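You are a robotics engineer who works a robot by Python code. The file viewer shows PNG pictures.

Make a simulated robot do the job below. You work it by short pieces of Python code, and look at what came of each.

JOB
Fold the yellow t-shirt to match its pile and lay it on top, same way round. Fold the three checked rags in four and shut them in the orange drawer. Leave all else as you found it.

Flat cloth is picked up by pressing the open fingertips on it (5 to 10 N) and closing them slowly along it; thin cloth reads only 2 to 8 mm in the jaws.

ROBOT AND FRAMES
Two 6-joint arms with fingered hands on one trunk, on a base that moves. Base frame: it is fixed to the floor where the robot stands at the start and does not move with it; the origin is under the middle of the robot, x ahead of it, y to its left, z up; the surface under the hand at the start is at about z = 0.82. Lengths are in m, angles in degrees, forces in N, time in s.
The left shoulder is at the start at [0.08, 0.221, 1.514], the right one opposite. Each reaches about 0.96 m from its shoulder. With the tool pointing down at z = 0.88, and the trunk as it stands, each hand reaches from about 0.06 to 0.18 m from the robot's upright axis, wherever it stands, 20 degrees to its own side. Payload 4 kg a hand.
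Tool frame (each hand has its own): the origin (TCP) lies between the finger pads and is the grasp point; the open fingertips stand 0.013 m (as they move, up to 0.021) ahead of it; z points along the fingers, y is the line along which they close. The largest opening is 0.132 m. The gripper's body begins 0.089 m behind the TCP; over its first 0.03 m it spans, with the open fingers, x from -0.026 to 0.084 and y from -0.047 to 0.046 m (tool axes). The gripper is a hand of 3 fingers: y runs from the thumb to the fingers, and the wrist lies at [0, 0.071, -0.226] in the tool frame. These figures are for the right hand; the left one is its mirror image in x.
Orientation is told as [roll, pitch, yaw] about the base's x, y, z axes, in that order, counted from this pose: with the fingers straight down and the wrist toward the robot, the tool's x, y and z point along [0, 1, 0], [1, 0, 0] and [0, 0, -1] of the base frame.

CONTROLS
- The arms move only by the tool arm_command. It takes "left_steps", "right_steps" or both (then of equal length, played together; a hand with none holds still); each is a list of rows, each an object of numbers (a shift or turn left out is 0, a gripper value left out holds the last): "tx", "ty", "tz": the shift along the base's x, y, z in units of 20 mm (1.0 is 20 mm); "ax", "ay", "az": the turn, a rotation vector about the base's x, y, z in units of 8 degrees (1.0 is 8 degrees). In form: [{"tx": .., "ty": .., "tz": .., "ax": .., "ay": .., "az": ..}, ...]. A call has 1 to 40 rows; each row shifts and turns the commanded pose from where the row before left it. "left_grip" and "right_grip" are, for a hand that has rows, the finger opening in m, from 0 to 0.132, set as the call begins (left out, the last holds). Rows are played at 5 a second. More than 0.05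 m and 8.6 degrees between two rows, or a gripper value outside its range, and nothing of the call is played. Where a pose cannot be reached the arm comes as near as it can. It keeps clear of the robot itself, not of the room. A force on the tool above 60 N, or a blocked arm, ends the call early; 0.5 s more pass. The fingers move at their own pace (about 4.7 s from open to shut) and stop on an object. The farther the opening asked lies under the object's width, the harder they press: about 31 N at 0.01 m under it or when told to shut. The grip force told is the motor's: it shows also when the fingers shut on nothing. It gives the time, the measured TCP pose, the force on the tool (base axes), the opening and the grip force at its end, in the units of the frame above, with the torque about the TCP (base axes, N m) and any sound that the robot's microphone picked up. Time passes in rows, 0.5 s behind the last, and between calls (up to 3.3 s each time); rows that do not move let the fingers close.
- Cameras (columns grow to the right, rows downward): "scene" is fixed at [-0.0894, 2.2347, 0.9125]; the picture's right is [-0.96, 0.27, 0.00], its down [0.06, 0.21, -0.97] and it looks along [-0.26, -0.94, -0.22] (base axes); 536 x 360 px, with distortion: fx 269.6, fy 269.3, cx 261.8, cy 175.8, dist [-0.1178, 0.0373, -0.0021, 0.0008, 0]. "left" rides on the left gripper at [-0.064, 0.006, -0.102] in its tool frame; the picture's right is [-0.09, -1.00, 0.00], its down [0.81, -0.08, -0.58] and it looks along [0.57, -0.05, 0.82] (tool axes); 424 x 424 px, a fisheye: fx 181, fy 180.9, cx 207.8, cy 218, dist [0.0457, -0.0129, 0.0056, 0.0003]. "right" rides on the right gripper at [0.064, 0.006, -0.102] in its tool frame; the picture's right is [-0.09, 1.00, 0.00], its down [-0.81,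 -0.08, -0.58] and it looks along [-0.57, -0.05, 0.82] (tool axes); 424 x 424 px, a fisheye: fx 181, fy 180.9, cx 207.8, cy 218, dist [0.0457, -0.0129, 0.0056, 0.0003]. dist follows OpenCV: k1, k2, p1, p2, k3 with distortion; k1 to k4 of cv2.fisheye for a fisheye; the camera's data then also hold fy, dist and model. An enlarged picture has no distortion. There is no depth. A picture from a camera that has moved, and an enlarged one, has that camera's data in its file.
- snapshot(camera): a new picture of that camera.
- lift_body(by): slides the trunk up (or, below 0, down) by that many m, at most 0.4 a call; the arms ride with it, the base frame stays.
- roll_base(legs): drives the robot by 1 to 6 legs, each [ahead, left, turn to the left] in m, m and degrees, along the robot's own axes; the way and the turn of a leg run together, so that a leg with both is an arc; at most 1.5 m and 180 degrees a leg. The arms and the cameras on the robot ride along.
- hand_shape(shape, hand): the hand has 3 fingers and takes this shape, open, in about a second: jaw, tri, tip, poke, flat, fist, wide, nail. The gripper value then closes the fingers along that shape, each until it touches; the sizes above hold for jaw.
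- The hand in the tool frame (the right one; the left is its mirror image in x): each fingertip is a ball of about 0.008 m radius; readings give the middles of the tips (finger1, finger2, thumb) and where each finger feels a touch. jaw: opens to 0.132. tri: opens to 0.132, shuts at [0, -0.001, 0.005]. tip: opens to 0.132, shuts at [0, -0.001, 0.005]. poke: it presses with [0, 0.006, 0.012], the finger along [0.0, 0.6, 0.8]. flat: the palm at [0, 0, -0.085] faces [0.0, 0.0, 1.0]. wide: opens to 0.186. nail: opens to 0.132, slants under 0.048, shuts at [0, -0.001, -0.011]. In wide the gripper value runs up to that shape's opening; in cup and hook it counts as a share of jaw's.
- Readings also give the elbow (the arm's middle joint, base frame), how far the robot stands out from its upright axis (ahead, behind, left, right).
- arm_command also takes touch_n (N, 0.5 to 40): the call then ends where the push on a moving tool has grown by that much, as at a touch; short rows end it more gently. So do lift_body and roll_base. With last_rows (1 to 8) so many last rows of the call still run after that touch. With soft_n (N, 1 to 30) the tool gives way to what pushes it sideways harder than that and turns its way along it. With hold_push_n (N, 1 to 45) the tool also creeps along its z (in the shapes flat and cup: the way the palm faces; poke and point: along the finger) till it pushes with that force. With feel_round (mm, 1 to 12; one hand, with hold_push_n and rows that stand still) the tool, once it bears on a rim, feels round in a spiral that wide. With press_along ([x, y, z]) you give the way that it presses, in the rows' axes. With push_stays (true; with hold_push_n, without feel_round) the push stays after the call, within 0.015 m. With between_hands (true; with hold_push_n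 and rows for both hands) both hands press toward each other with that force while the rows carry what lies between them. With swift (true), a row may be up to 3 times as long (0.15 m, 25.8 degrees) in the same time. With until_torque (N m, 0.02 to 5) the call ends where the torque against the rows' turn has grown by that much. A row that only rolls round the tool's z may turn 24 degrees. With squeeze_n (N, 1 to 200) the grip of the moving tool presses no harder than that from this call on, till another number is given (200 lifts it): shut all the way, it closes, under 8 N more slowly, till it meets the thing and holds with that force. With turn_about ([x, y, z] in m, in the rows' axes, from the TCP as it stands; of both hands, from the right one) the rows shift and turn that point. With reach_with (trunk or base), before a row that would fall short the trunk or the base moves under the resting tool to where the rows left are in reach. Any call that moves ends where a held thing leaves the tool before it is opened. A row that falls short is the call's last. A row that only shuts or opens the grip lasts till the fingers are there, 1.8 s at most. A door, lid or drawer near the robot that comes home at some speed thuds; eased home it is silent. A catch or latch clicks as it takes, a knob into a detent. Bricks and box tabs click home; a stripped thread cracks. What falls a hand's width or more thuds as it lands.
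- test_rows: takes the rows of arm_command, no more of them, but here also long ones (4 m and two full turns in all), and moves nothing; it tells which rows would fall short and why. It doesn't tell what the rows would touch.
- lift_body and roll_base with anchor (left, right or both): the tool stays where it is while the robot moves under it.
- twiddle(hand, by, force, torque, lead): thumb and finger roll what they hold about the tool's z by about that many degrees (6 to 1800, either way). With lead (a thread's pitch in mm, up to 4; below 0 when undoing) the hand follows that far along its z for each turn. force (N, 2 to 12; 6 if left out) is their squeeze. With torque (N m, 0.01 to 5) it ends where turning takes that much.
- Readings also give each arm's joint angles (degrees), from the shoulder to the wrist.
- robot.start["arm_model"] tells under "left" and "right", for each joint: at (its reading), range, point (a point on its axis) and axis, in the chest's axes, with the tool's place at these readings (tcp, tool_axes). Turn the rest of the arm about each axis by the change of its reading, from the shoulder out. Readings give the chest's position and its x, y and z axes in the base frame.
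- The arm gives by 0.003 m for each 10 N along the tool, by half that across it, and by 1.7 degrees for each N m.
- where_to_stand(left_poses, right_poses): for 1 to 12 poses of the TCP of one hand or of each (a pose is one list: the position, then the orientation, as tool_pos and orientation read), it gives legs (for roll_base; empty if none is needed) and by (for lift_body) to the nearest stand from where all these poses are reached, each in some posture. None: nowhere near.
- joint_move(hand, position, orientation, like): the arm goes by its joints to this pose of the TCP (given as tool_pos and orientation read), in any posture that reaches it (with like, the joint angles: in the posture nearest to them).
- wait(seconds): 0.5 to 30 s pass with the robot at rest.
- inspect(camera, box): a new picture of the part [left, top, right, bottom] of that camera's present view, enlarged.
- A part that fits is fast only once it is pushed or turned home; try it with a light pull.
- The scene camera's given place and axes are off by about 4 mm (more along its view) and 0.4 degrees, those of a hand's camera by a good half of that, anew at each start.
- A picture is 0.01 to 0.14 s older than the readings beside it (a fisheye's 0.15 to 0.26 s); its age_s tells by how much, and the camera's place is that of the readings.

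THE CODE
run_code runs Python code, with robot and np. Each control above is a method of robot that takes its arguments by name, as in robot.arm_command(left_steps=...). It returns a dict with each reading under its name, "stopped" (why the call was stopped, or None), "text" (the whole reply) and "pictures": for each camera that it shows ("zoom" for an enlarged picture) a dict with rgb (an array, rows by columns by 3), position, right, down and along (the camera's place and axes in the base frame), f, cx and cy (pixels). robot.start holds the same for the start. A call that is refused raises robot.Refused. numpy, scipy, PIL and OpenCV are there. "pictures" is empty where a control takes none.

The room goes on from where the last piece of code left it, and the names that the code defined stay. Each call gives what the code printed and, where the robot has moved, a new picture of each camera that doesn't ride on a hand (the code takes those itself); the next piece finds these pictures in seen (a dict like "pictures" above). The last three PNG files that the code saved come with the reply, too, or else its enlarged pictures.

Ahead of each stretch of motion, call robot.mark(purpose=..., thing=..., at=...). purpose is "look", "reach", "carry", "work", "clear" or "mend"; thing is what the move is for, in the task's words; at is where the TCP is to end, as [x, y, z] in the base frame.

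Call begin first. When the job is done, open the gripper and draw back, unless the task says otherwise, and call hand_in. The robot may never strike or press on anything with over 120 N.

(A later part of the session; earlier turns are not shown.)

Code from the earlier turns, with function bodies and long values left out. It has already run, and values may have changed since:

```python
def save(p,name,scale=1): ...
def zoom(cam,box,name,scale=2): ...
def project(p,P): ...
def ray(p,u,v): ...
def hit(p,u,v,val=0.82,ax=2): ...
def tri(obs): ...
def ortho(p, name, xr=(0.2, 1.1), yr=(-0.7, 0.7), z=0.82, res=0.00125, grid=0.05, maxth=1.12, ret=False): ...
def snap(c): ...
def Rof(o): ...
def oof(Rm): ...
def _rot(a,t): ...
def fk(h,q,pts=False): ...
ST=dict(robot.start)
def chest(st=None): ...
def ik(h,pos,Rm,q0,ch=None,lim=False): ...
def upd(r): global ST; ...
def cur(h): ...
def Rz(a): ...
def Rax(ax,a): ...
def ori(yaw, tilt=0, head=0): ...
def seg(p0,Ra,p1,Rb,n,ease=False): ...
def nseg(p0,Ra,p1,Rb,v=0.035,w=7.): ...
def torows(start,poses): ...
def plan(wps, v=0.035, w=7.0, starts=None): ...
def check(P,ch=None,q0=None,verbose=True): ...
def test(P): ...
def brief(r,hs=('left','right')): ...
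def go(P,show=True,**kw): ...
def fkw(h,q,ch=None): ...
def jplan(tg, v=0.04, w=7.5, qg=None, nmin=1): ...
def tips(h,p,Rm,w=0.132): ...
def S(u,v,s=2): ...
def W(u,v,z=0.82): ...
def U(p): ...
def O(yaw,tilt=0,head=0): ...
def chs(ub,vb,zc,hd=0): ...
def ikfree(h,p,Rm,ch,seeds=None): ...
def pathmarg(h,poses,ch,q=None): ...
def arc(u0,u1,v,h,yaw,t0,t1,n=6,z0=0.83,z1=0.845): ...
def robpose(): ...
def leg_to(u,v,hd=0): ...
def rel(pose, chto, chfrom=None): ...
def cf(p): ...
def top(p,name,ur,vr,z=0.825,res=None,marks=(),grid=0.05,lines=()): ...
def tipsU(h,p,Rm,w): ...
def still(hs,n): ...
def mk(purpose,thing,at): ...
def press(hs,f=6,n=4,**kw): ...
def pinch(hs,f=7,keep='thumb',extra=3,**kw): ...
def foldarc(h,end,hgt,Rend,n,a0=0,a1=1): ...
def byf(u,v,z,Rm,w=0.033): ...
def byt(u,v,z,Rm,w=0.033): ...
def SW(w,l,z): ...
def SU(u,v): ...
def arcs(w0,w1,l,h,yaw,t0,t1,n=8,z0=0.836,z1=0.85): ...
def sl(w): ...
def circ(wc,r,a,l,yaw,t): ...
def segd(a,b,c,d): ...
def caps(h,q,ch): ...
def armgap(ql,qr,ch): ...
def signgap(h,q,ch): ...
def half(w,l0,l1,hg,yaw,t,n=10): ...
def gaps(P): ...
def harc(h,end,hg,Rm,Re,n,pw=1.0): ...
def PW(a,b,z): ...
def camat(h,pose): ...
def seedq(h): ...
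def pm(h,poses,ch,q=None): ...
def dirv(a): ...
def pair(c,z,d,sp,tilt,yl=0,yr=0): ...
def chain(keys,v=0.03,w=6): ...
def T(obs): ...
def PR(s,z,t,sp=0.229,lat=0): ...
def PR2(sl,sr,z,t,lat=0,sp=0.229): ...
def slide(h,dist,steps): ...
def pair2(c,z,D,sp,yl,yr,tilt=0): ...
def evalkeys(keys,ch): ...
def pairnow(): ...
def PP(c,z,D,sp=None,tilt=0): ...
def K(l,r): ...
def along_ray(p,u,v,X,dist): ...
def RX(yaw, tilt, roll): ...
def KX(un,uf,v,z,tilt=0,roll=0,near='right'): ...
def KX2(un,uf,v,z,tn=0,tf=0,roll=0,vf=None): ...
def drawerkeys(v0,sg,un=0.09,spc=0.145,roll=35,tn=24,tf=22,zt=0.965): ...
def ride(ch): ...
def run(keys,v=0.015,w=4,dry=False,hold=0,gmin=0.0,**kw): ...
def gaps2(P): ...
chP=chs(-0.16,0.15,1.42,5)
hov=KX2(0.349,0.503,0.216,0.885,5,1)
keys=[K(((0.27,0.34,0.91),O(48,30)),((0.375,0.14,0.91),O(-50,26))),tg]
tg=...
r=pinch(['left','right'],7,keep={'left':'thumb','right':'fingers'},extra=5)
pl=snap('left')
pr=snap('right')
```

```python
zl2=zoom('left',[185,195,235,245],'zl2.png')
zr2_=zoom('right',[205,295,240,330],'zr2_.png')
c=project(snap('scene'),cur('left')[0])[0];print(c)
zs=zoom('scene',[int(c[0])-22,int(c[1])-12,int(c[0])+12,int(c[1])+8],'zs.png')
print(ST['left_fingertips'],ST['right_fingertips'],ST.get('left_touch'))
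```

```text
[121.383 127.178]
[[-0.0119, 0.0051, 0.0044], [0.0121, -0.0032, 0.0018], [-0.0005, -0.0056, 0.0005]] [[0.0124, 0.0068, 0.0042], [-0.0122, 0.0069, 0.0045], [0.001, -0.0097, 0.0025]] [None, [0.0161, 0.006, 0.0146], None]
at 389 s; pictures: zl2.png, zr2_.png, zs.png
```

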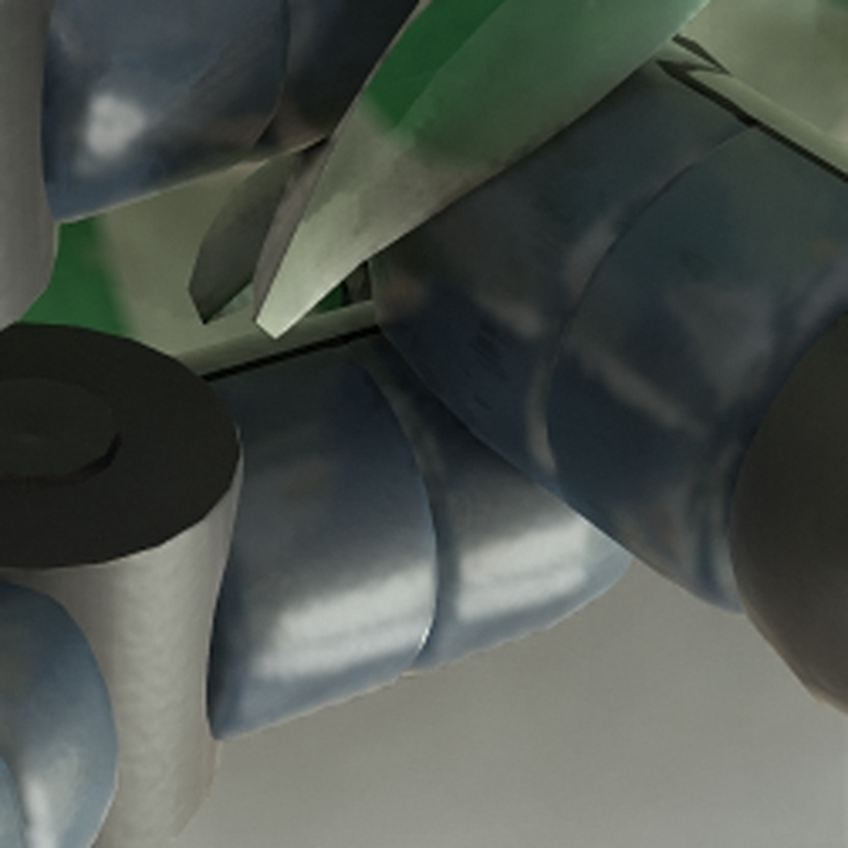

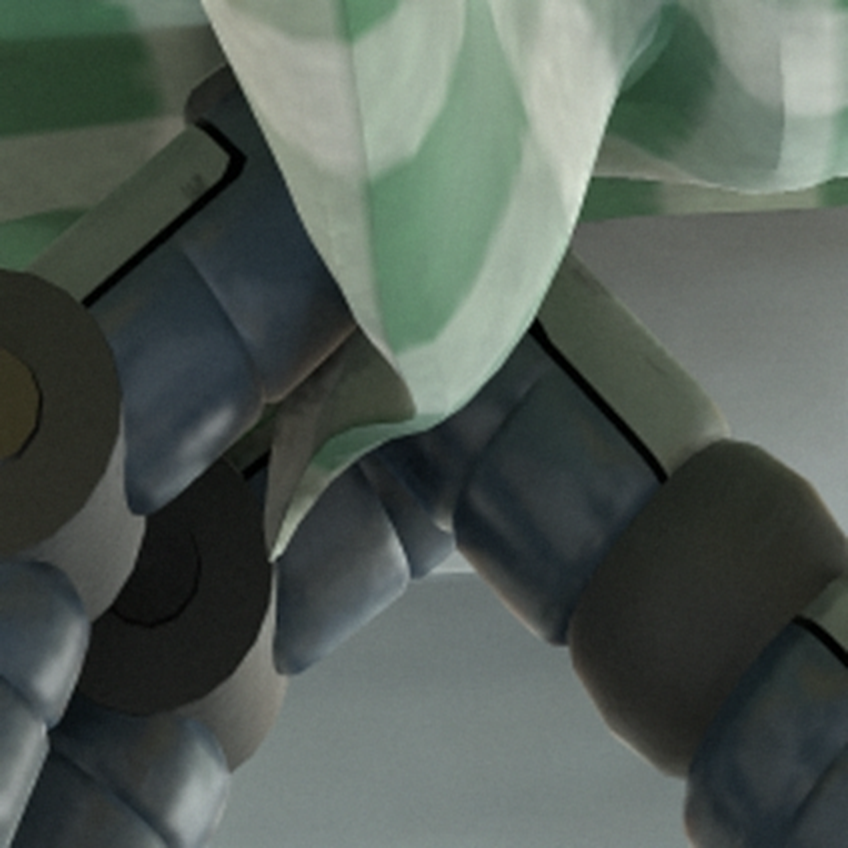

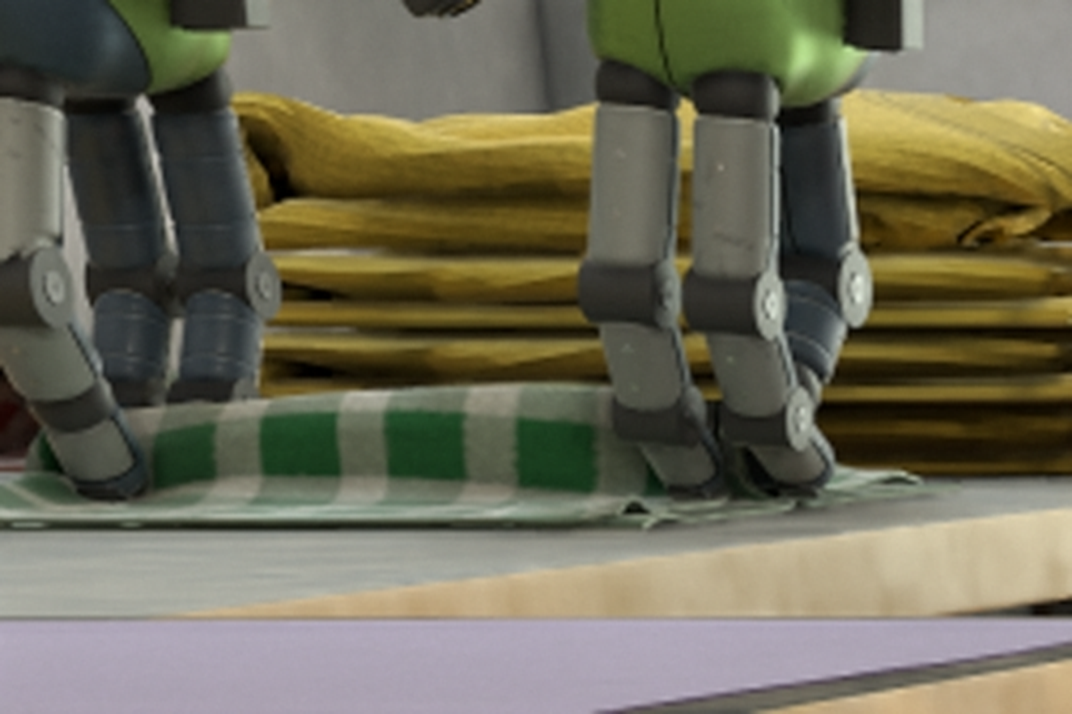

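```python
mk('mend','green checked rag',W(0.352,0.216,0.835))
dv=W(0,1,0)*0.027
n=11
rows=[dict(tx=float(dv[0]/n/0.02),ty=float(dv[1]/n/0.02))]*n+[dict(tx=0.)]*2
r=upd(robot.arm_command(left_steps=rows,right_steps=rows,left_grip=0.058,right_grip=0.058,hold_push_n=6));brief(r)
print([U(cur(h)[0]) for h in('left','right')],r['left_fingertips'])
pl=snap('left');pr=snap('right');save(pl,'l.png',2);save(pr,'r.png',2)
top(pl,'tl.png',(0.29,0.47),(0.06,0.37),z=0.823,grid=0.02)
```

```text
t 392.1 stopped: None
  left [0.3878, 0.1449, 0.8361] [-5.3, 0.0, 79.0] F [1.1, -1.8, 7.1] w 0.0587 g 0.1 q [-17.2, 8.8, 0.0, 88.6, 38.2, -84.1, 100.3]
  right [0.5371, 0.1172, 0.8349] [-0.1, -0.2, -101.2] F [-0.4, -2.6, 6.3] w 0.0308 g 0.5 q [-15.2, 39.3, 0.0, 41.5, 39.6, -69.6, 100.3]
  | left_mean force: [0.81, -2.42, 6.99]
  | left_touch: [-, [0.0154, 0.0394, 0.0154], -]
  | right_mean force: [-0.16, -2.65, 6.72]
[array([0.353, 0.216, 0.836]), array([0.505, 0.217, 0.835])] [[-0.0119, 0.0373, 0.0059], [0.0117, 0.0378, 0.0049], [0.0001, -0.0377, 0.0042]]
at 393 s; pictures: scene, l.png, r.png, tl.png
```

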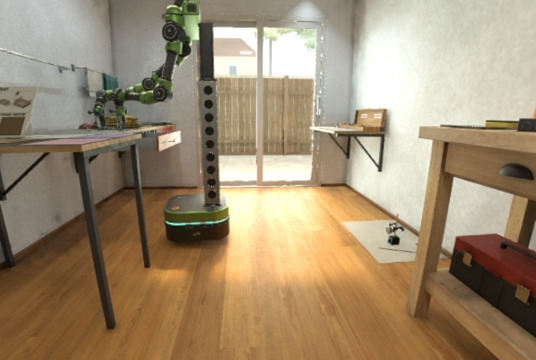

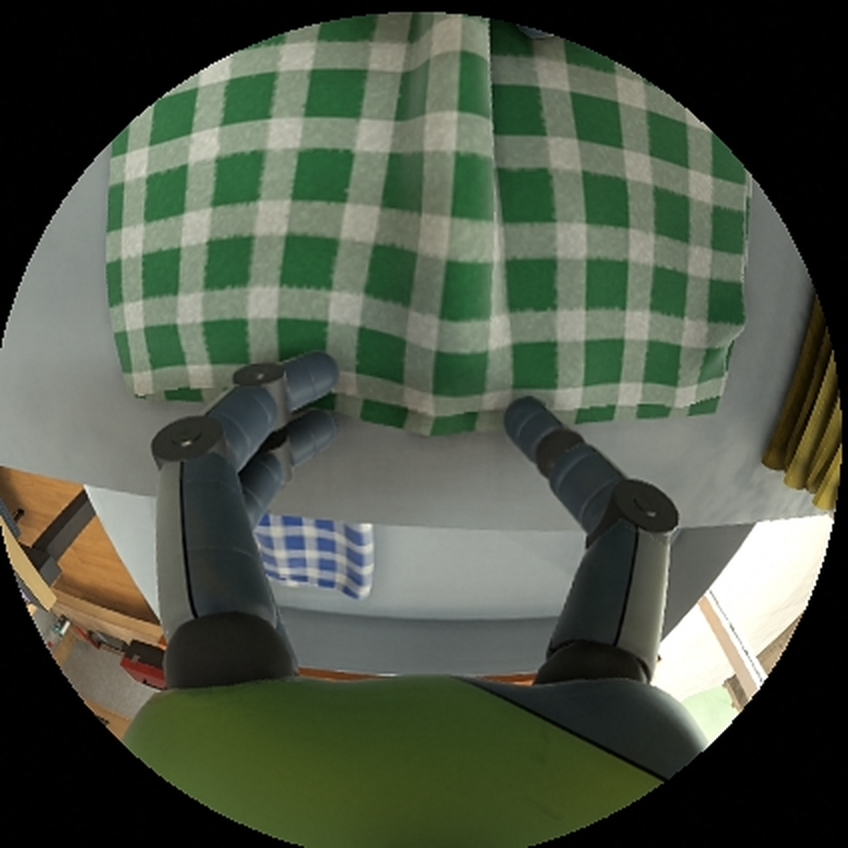

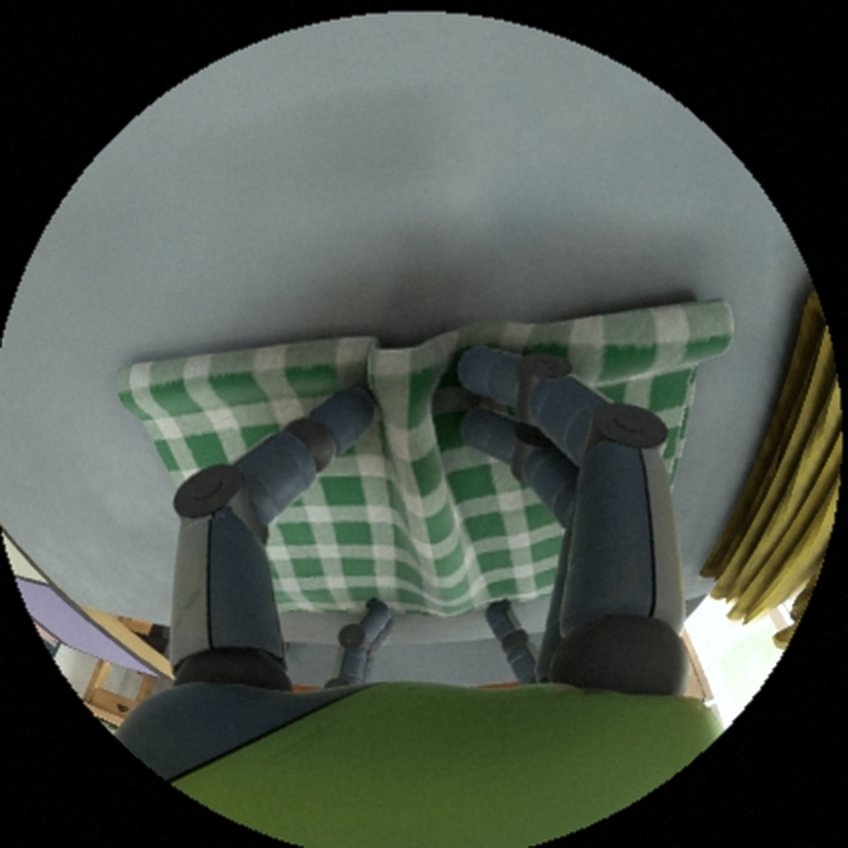

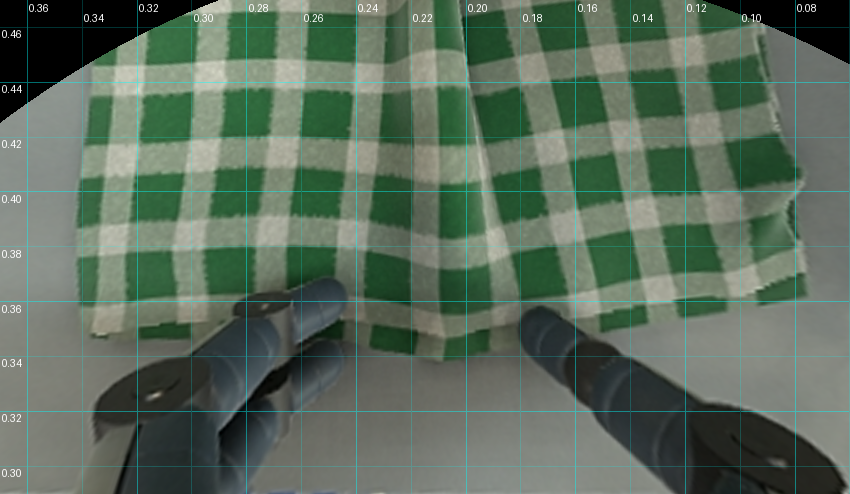

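```python
pr=snap('right');save(pr,'r.png',2)
zl=zoom('left',[135,165,295,245],'zl.png')
c=project(snap('scene'),cur('left')[0])[0]
zs=zoom('scene',[int(c[0])-28,int(c[1])-12,int(c[0])+12,int(c[1])+8],'zs.png')
print(r['text'])
```

```text
clock: 392.1
left_tool_pos: [0.3878, 0.1449, 0.8361]
left_orientation: [-5.3, 0.0, 79.0]
left_force: [1.1, -1.8, 7.1]
left_mean force: [0.81, -2.42, 6.99]
left_torque: [0.26, 0.06, -0.03]
left_width: 0.0587
left_gripper_force: 0.1
left_shape: jaw
left_fingertips: [[-0.0119, 0.0373, 0.0059], [0.0117, 0.0378, 0.0049], [0.0001, -0.0377, 0.0042]]
left_touch: [-, [0.0154, 0.0394, 0.0154], -]
left_joint angles: [-17.2, 8.8, 0.0, 88.6, 38.2, -84.1, 100.3]
left_elbow: [0.062, 0.352, 1.056]
right_tool_pos: [0.5371, 0.1172, 0.8349]
right_orientation: [-0.1, -0.2, -101.2]
right_force: [-0.4, -2.6, 6.3]
right_mean force: [-0.16, -2.65, 6.72]
right_torque: [0.05, 0.02, -0.01]
right_width: 0.0308
right_gripper_force: 0.5
right_shape: tip
right_fingertips: [[0.0127, 0.0235, 0.0051], [-0.0118, 0.0252, 0.0051], [0.0004, -0.0221, 0.0039]]
right_joint angles: [-15.2, 39.3, 0.0, 41.5, 39.6, -69.6, 100.3]
right_elbow: [0.195, -0.007, 1.154]
left joints allow a turn about the tool's z of: [50.0, -60.0]
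right joints allow a turn about the tool's z of: [50.0, -20.0]
trunk travel left (down, up): [-0.673, 0.167]
robot x, y, heading: [-0.1243, 0.1762, -5.5]
stands out: [0.76, 0.29, 0.31, 0.31]
chest position: [-0.1239, 0.1756, 1.4204]
chest axes: [[0.9954, -0.096, -0.0017], [0.096, 0.9954, 0.0002], [0.0017, -0.0004, 1.0]]
at 393 s; pictures: r.png, zl.png, zs.png
```

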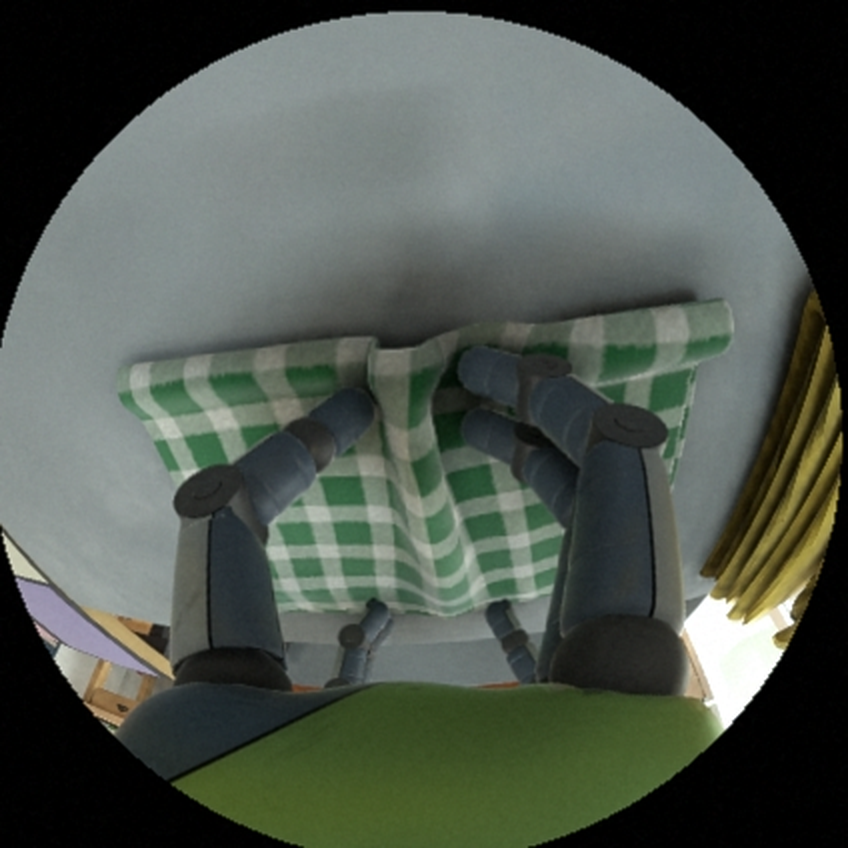

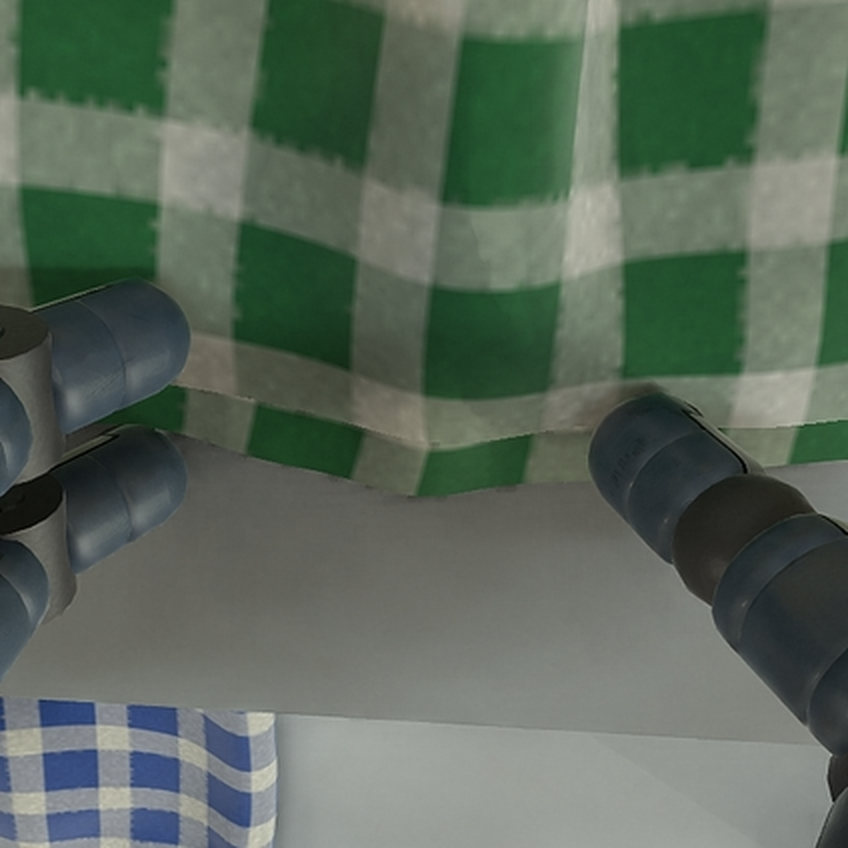

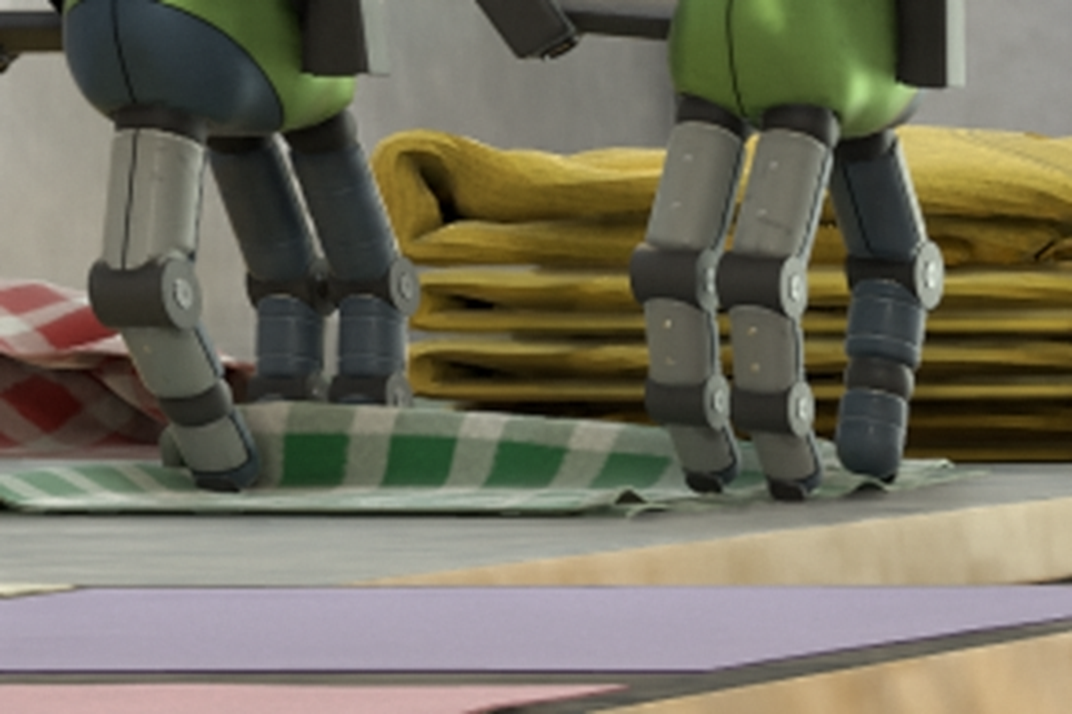

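```python
mk('mend','green checked rag',W(0.367,0.210,0.835))
def KY(un,uf,vn,vf,z,tn,rn=0): return {'left':(W(un,vn,z),RX(90,tn,rn)),'right':(W(uf,vf,z),RX(-90,0,0))}
r=run([KY(0.355,0.506,0.215,0.217,0.843,4),KY(0.367,0.513,0.211,0.217,0.843,2,-0.5),KY(0.367,0.513,0.211,0.217,0.838,2,-0.5)],v=0.008,w=4,left_grip=0.055,right_grip=0.034)
r=press(['left','right'],8,4)
pl=snap('left');save(pl,'l0.png',2)
print(r['left_fingertips'],r['right_fingertips'])
mk('work','green checked rag',W(0.367,0.211,0.835))
r=pinch(['left','right'],8,keep='none',extra=4)
print(r['left_fingertips'],r['right_fingertips'])
def held(h):
    f=np.array(ST[h+'_fingertips']);return np.linalg.norm(f[:2]-f[2],axis=1).round(4)
print(held('left'),held('right'))
pl=snap('left');pr=snap('right');save(pl,'l.png',2);save(pr,'r.png',2)
```

```text
left n 5 min margin 28 at 2 end q [-17.  14.   0.  83.  38. -86. 102.] elbow end [0.088 0.339 1.065] elbow zmin 1.06
right n 5 min margin 33 at 4 end q [-15.  43.   0.  35.  40. -68.  98.] elbow end [ 0.209 -0.007  1.171] elbow zmin 1.16
arm gap min 0.007 at 3, sign gap min 0.372
t 393.8 stopped: stopped in row 5 (left hand): the held thing left the tool; the commanded pose is now the measured one
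  left [0.3997, 0.1388, 0.839] [-1.7, -0.4, 79.3] F [0.2, -0.4, -0.2] w 0.0539 g 0.0 q [-17.3, 12.7, 0.0, 84.2, 38.3, -86.3, 102.5]
  right [0.5444, 0.1171, 0.8397] [-0.1, 0.3, -100.8] F [-0.2, -0.3, 0.0] w 0.0348 g 0.1 q [-14.9, 40.5, 0.0, 40.3, 40.3, -70.0, 99.4]
t 395.2 stopped: None
  left [0.3995, 0.1388, 0.836] [-1.9, -0.4, 79.3] F [0.1, 0.3, 8.8] w 0.0547 g 0.1 q [-17.2, 13.0, 0.0, 83.1, 38.3, -85.6, 102.0]
  right [0.5448, 0.1178, 0.8354] [0.0, 0.3, -100.7] F [-1.4, -0.7, 10.5] w 0.0338 g 0.1 q [-14.9, 41.9, 0.0, 36.6, 40.8, -68.2, 97.8]
  | left_mean force: [0.1, -0.12, 5.97]
  | right_mean force: [-0.88, -0.67, 5.71]
[[-0.0124, 0.0348, 0.0062], [0.0128, 0.0363, 0.005], [-0.0001, -0.0357, 0.0043]] [[0.0115, 0.0244, 0.0052], [-0.0118, 0.0252, 0.0051], [0.0003, -0.0251, 0.0034]]
t 401.3 stopped: None
  left [0.401, 0.1388, 0.8352] [-2.1, -0.3, 79.4] F [2.0, 0.9, 7.9] w 0.0026 g 30.0 q [-17.2, 13.0, 0.0, 83.0, 38.3, -85.3, 101.8]
  right [0.5445, 0.1179, 0.8356] [0.1, 0.4, -100.6] F [-1.9, 0.9, 8.2] w 0.0014 g 31.0 q [-14.9, 41.4, 0.0, 37.5, 40.8, -68.5, 98.0]
  | left_mean force: [2.06, 0.77, 7.41]
  | right_mean force: [-2.06, 0.69, 7.79]
[[-0.012, 0.0064, 0.0047], [0.0121, 0.005, 0.0038], [-0.0002, -0.0093, 0.0033]] [[0.0122, 0.0041, 0.0055], [-0.0122, 0.0034, 0.0045], [-0.0003, -0.0122, 0.0035]]
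[0.02  0.019] [0.021 0.02 ]
at 401 s; pictures: scene, l0.png, l.png, r.png
```

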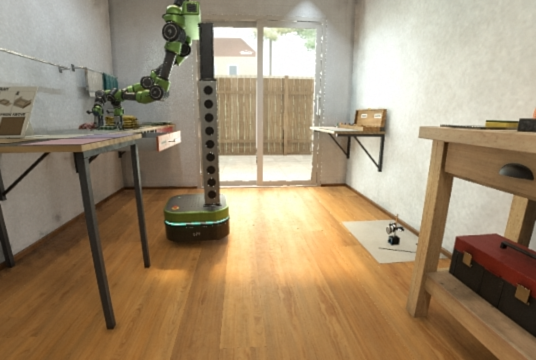

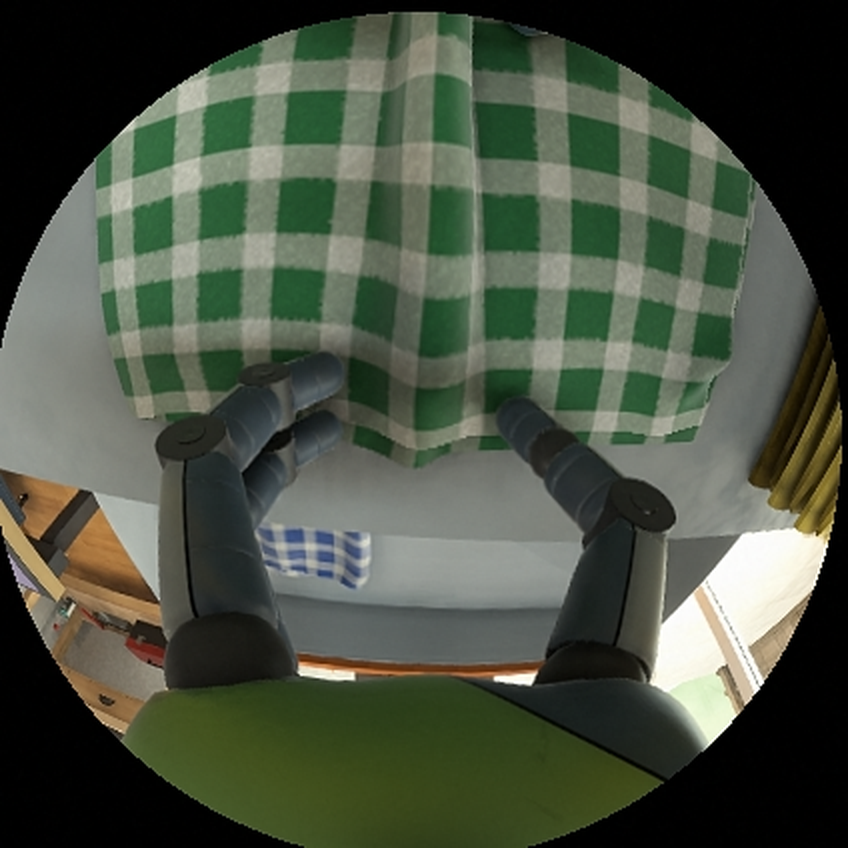

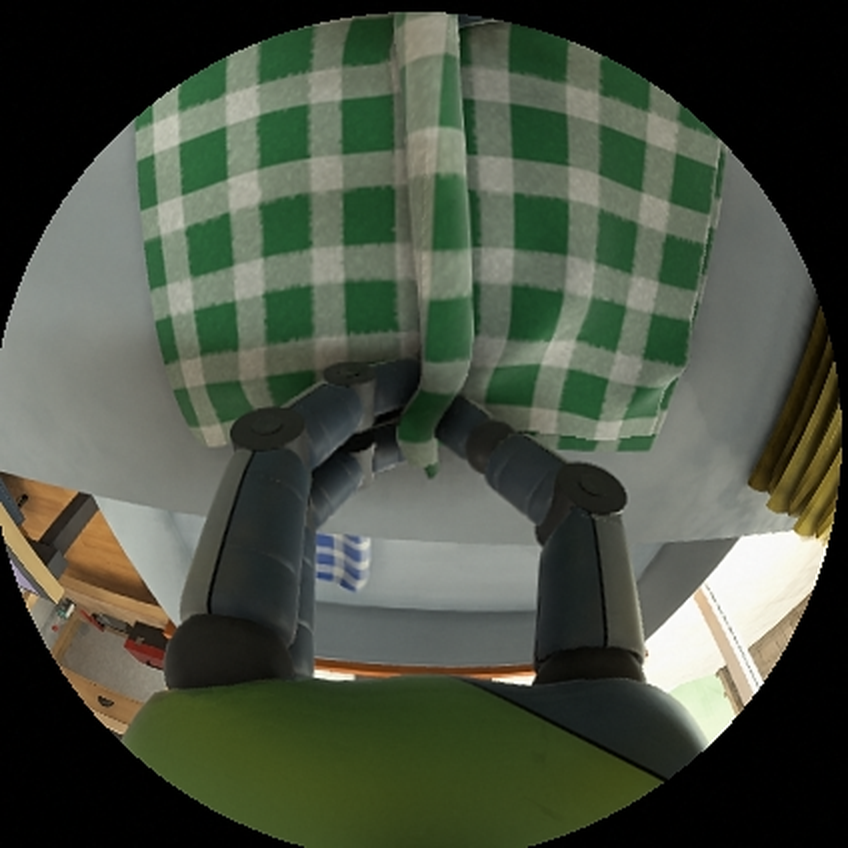

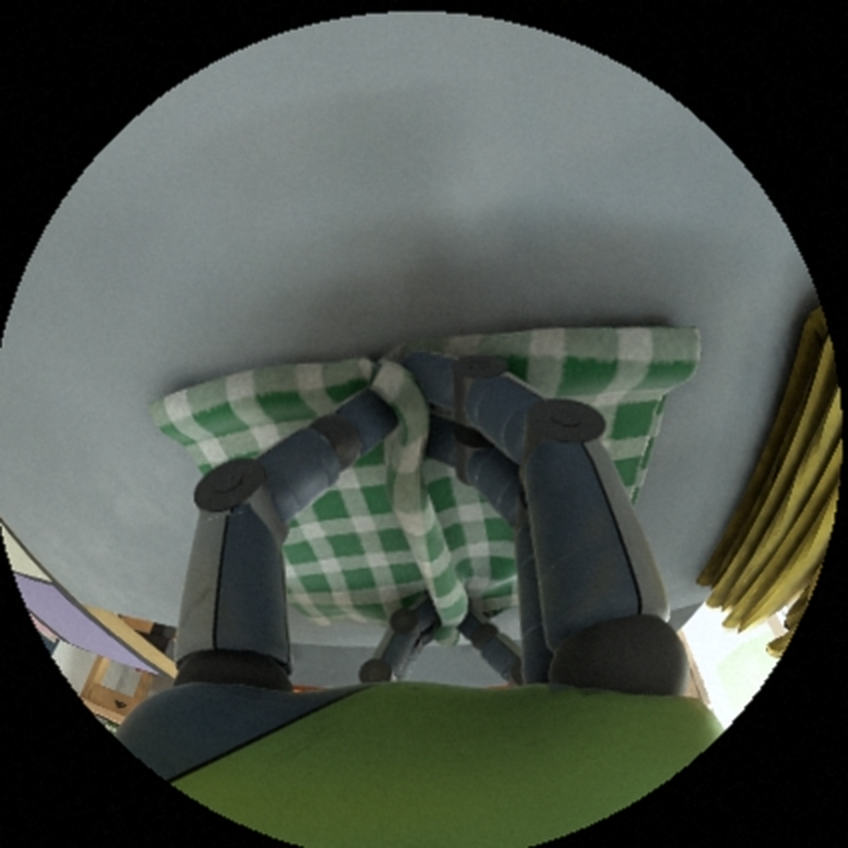

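```python
print([U(cur(h)[0]) for h in('left','right')])
mk('work','green checked rag',W(0.36,0.213,0.975))
r=run([KX2(0.369,0.511,0.212,0.85,4,0,vf=0.217),KX2(0.367,0.508,0.213,0.92,10,4,vf=0.216),KX2(0.358,0.499,0.215,0.972,16,10)],v=0.016,w=4,hold=2)
pl=snap('left');pr=snap('right');save(pl,'l.png',2);save(pr,'r.png',2)
zs=zoom('scene',[75,90,145,145],'zs.png')
```

```text
[array([0.368, 0.212, 0.835]), array([0.512, 0.219, 0.836])]
left n 12 min margin 21 at 9 end q [-18.   8.   0. 111.  36. -93. 107.] elbow end [0.054 0.351 1.055] elbow zmin 1.05
right n 12 min margin 30 at 9 end q [-17.  31.   0.  78.  33. -85. 112.] elbow end [ 0.15  -0.01   1.118] elbow zmin 1.12
arm gap min 0.007 at 0, sign gap min 0.372
t 403.9 stopped: None
  left [0.391, 0.1437, 0.9677] [-15.5, -0.3, 79.0] F [2.7, -0.6, -0.9] w 0.0024 g 30.9 q [-18.6, 7.3, 0.0, 111.9, 35.1, -93.3, 107.8]
  right [0.5294, 0.116, 0.9673] [9.5, 0.2, -100.9] F [-2.0, -0.4, 0.2] w 0.001 g 31.0 q [-16.4, 29.7, 0.0, 79.7, 33.6, -84.9, 112.7]
  | left_mean force: [2.28, -0.45, -0.63]
  | right_mean force: [-1.89, 0.02, 0.56]
at 405 s; pictures: scene, l.png, r.png, zs.png
```

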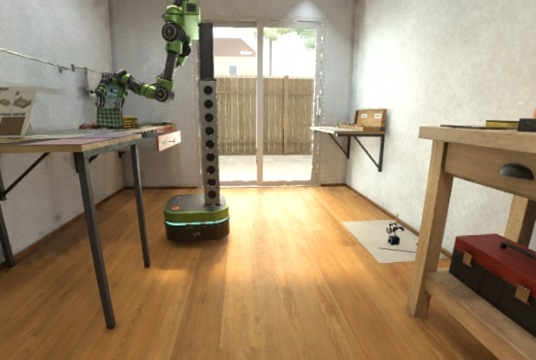

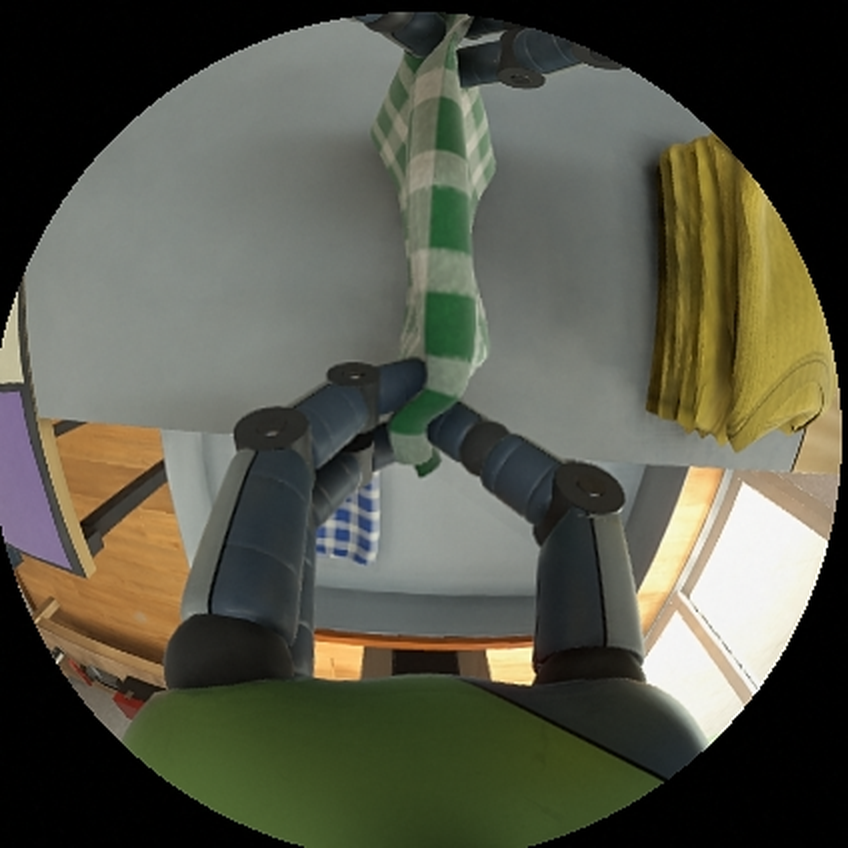

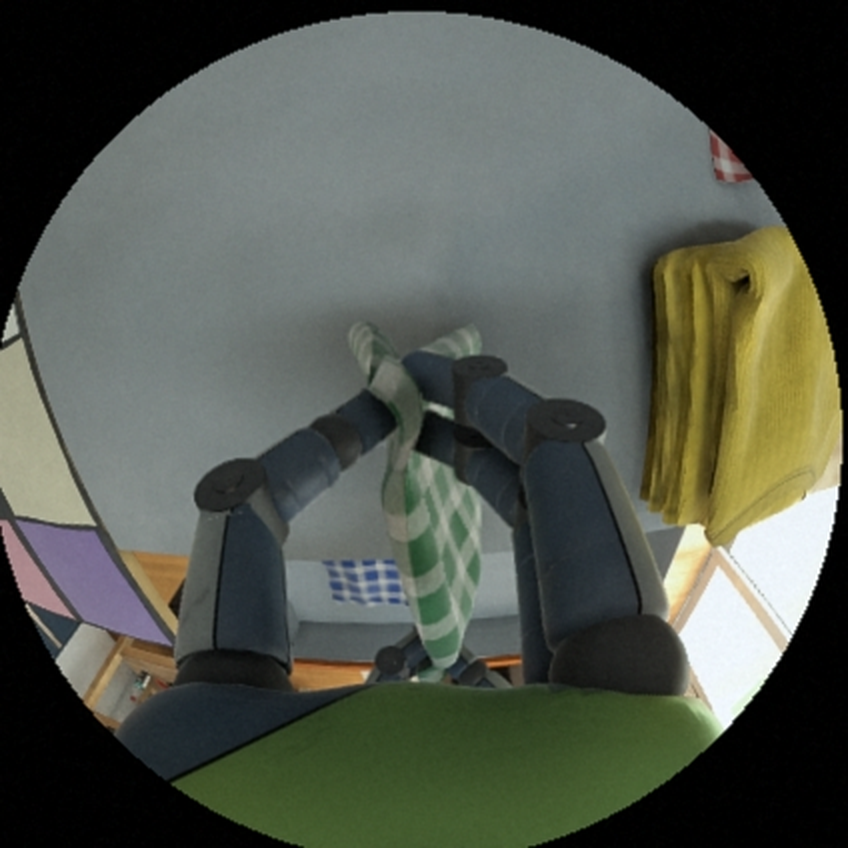

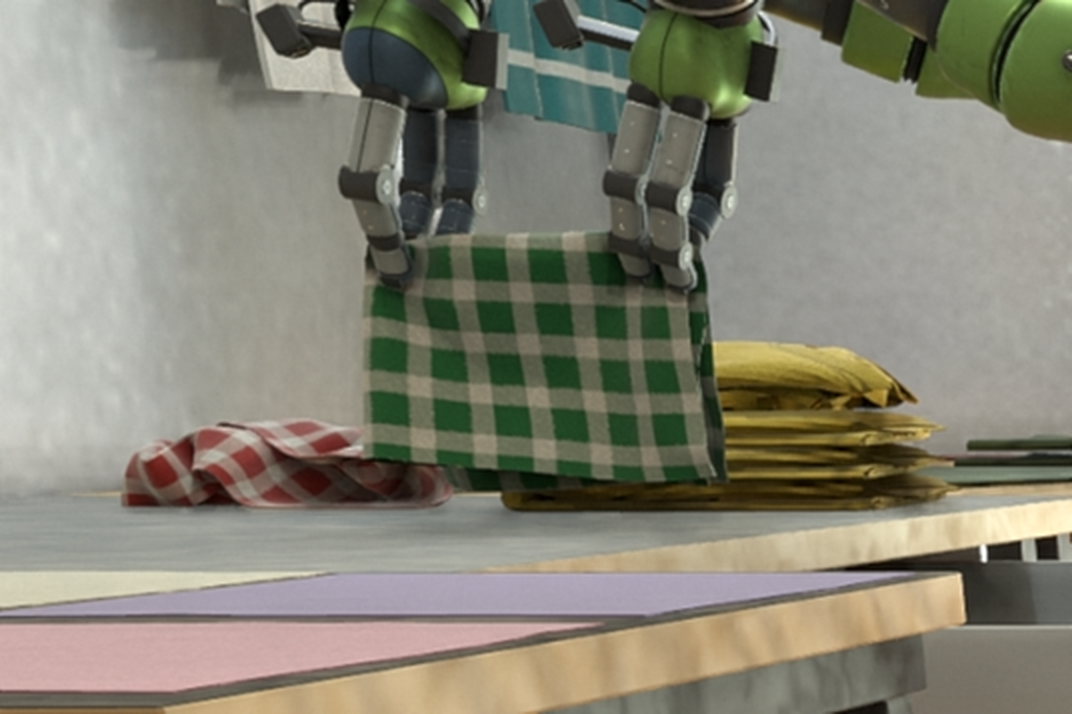

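```python
un,uf=0.097,0.237
mk('carry','green checked rag',W(un,0.208,0.832))
keys=[KX2(0.125,0.265,0.208,0.95,24,20,-8),KX2(un,uf,0.21,0.905,25,22,-15),KX2(un,uf,0.21,0.832,24,22,-19)]
r=run(keys,v=0.022,w=4,hold=1)
pl=snap('left');pr=snap('right');save(pl,'l.png',2);save(pr,'r.png',2)
```

```text
left n 19 min margin 6 at 10 end q [-63. -29.   0. 121.  -4. -63. 136.] elbow end [-0.08   0.525  1.074] elbow zmin 1.04
right n 19 min margin 22 at 10 end q [-28. -19.   0. 108.  51. -44.  96.] elbow end [-0.15  -0.087  1.054] elbow zmin 1.04
arm gap min 0.012 at 17, sign gap min 0.422
t 409.9 stopped: None
  left [0.1346, 0.1886, 0.8326] [-24.2, -18.9, 79.1] F [3.1, -0.4, -0.6] w 0.0024 g 31.2 q [-63.8, -29.0, 0.0, 121.4, -4.4, -63.0, 137.2]
  right [0.2717, 0.161, 0.8321] [22.1, 18.7, -101.1] F [-2.6, -0.8, 1.9] w 0.001 g 31.3 q [-28.4, -19.8, 0.0, 108.3, 50.1, -44.0, 96.2]
at 410 s; pictures: scene, l.png, r.png
```

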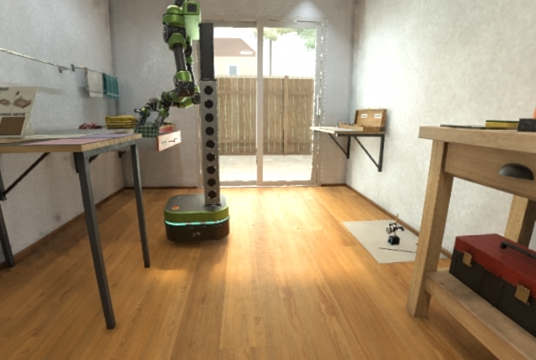

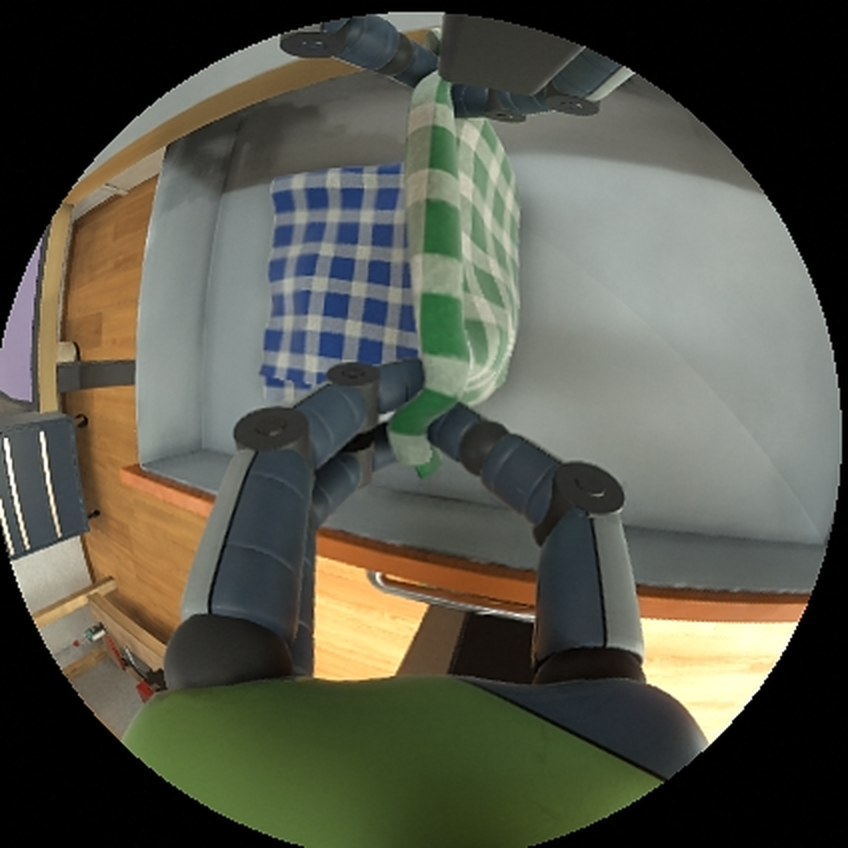

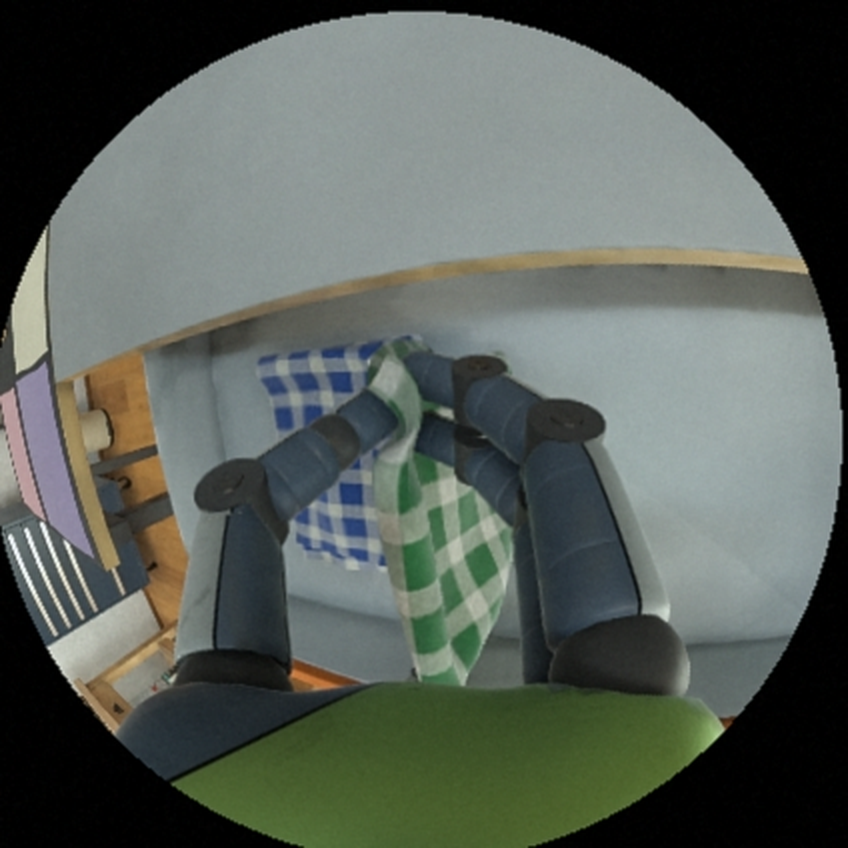

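```python
print(hit(cf(pl),*S(518,195),0.72),hit(cf(pl),*S(515,345),0.72))
mk('carry','green checked rag',W(un,0.11,0.75))
uf=0.234
keys=[KX2(un,uf,0.207,0.821,24,22,-21),KX2(un,uf,0.185,0.812,24,21,-24),KX2(un,uf,0.165,0.798,24,21,-27),KX2(un,uf,0.135,0.772,23,21,-31),KX2(un,uf,0.11,0.75,23,21,-35)]
r=run(keys,v=0.011,w=4,hold=1)
pl=snap('left');pr=snap('right');save(pl,'l.png',2);save(pr,'r.png',2)
```

```text
[0.232 0.187 0.72 ] [0.132 0.183 0.72 ]
left n 17 min margin 21 at 14 end q [-77.  -4.   0.  87. -15. -70. 151.] elbow end [-0.027  0.377  1.044] elbow zmin 1.04
right n 17 min margin 40 at 0 end q [  6. -19.   0.  85.  84. -71.  52.] elbow end [-0.155 -0.035  1.053] elbow zmin 1.05
arm gap min 0.007 at 15, sign gap min 0.595
t 414.6 stopped: None
  left [0.1164, 0.0887, 0.7498] [-23.1, -35.0, 79.0] F [1.8, -0.5, -0.5] w 0.0022 g 31.6 q [-77.4, -4.1, 0.0, 86.5, -15.2, -70.5, 151.3]
  right [0.2515, 0.0647, 0.7491] [21.4, 35.1, -100.7] F [-0.8, -1.0, 2.3] w 0.001 g 31.1 q [6.5, -19.3, 0.0, 85.4, 84.4, -71.1, 50.9]
at 415 s; pictures: scene, l.png, r.png
```

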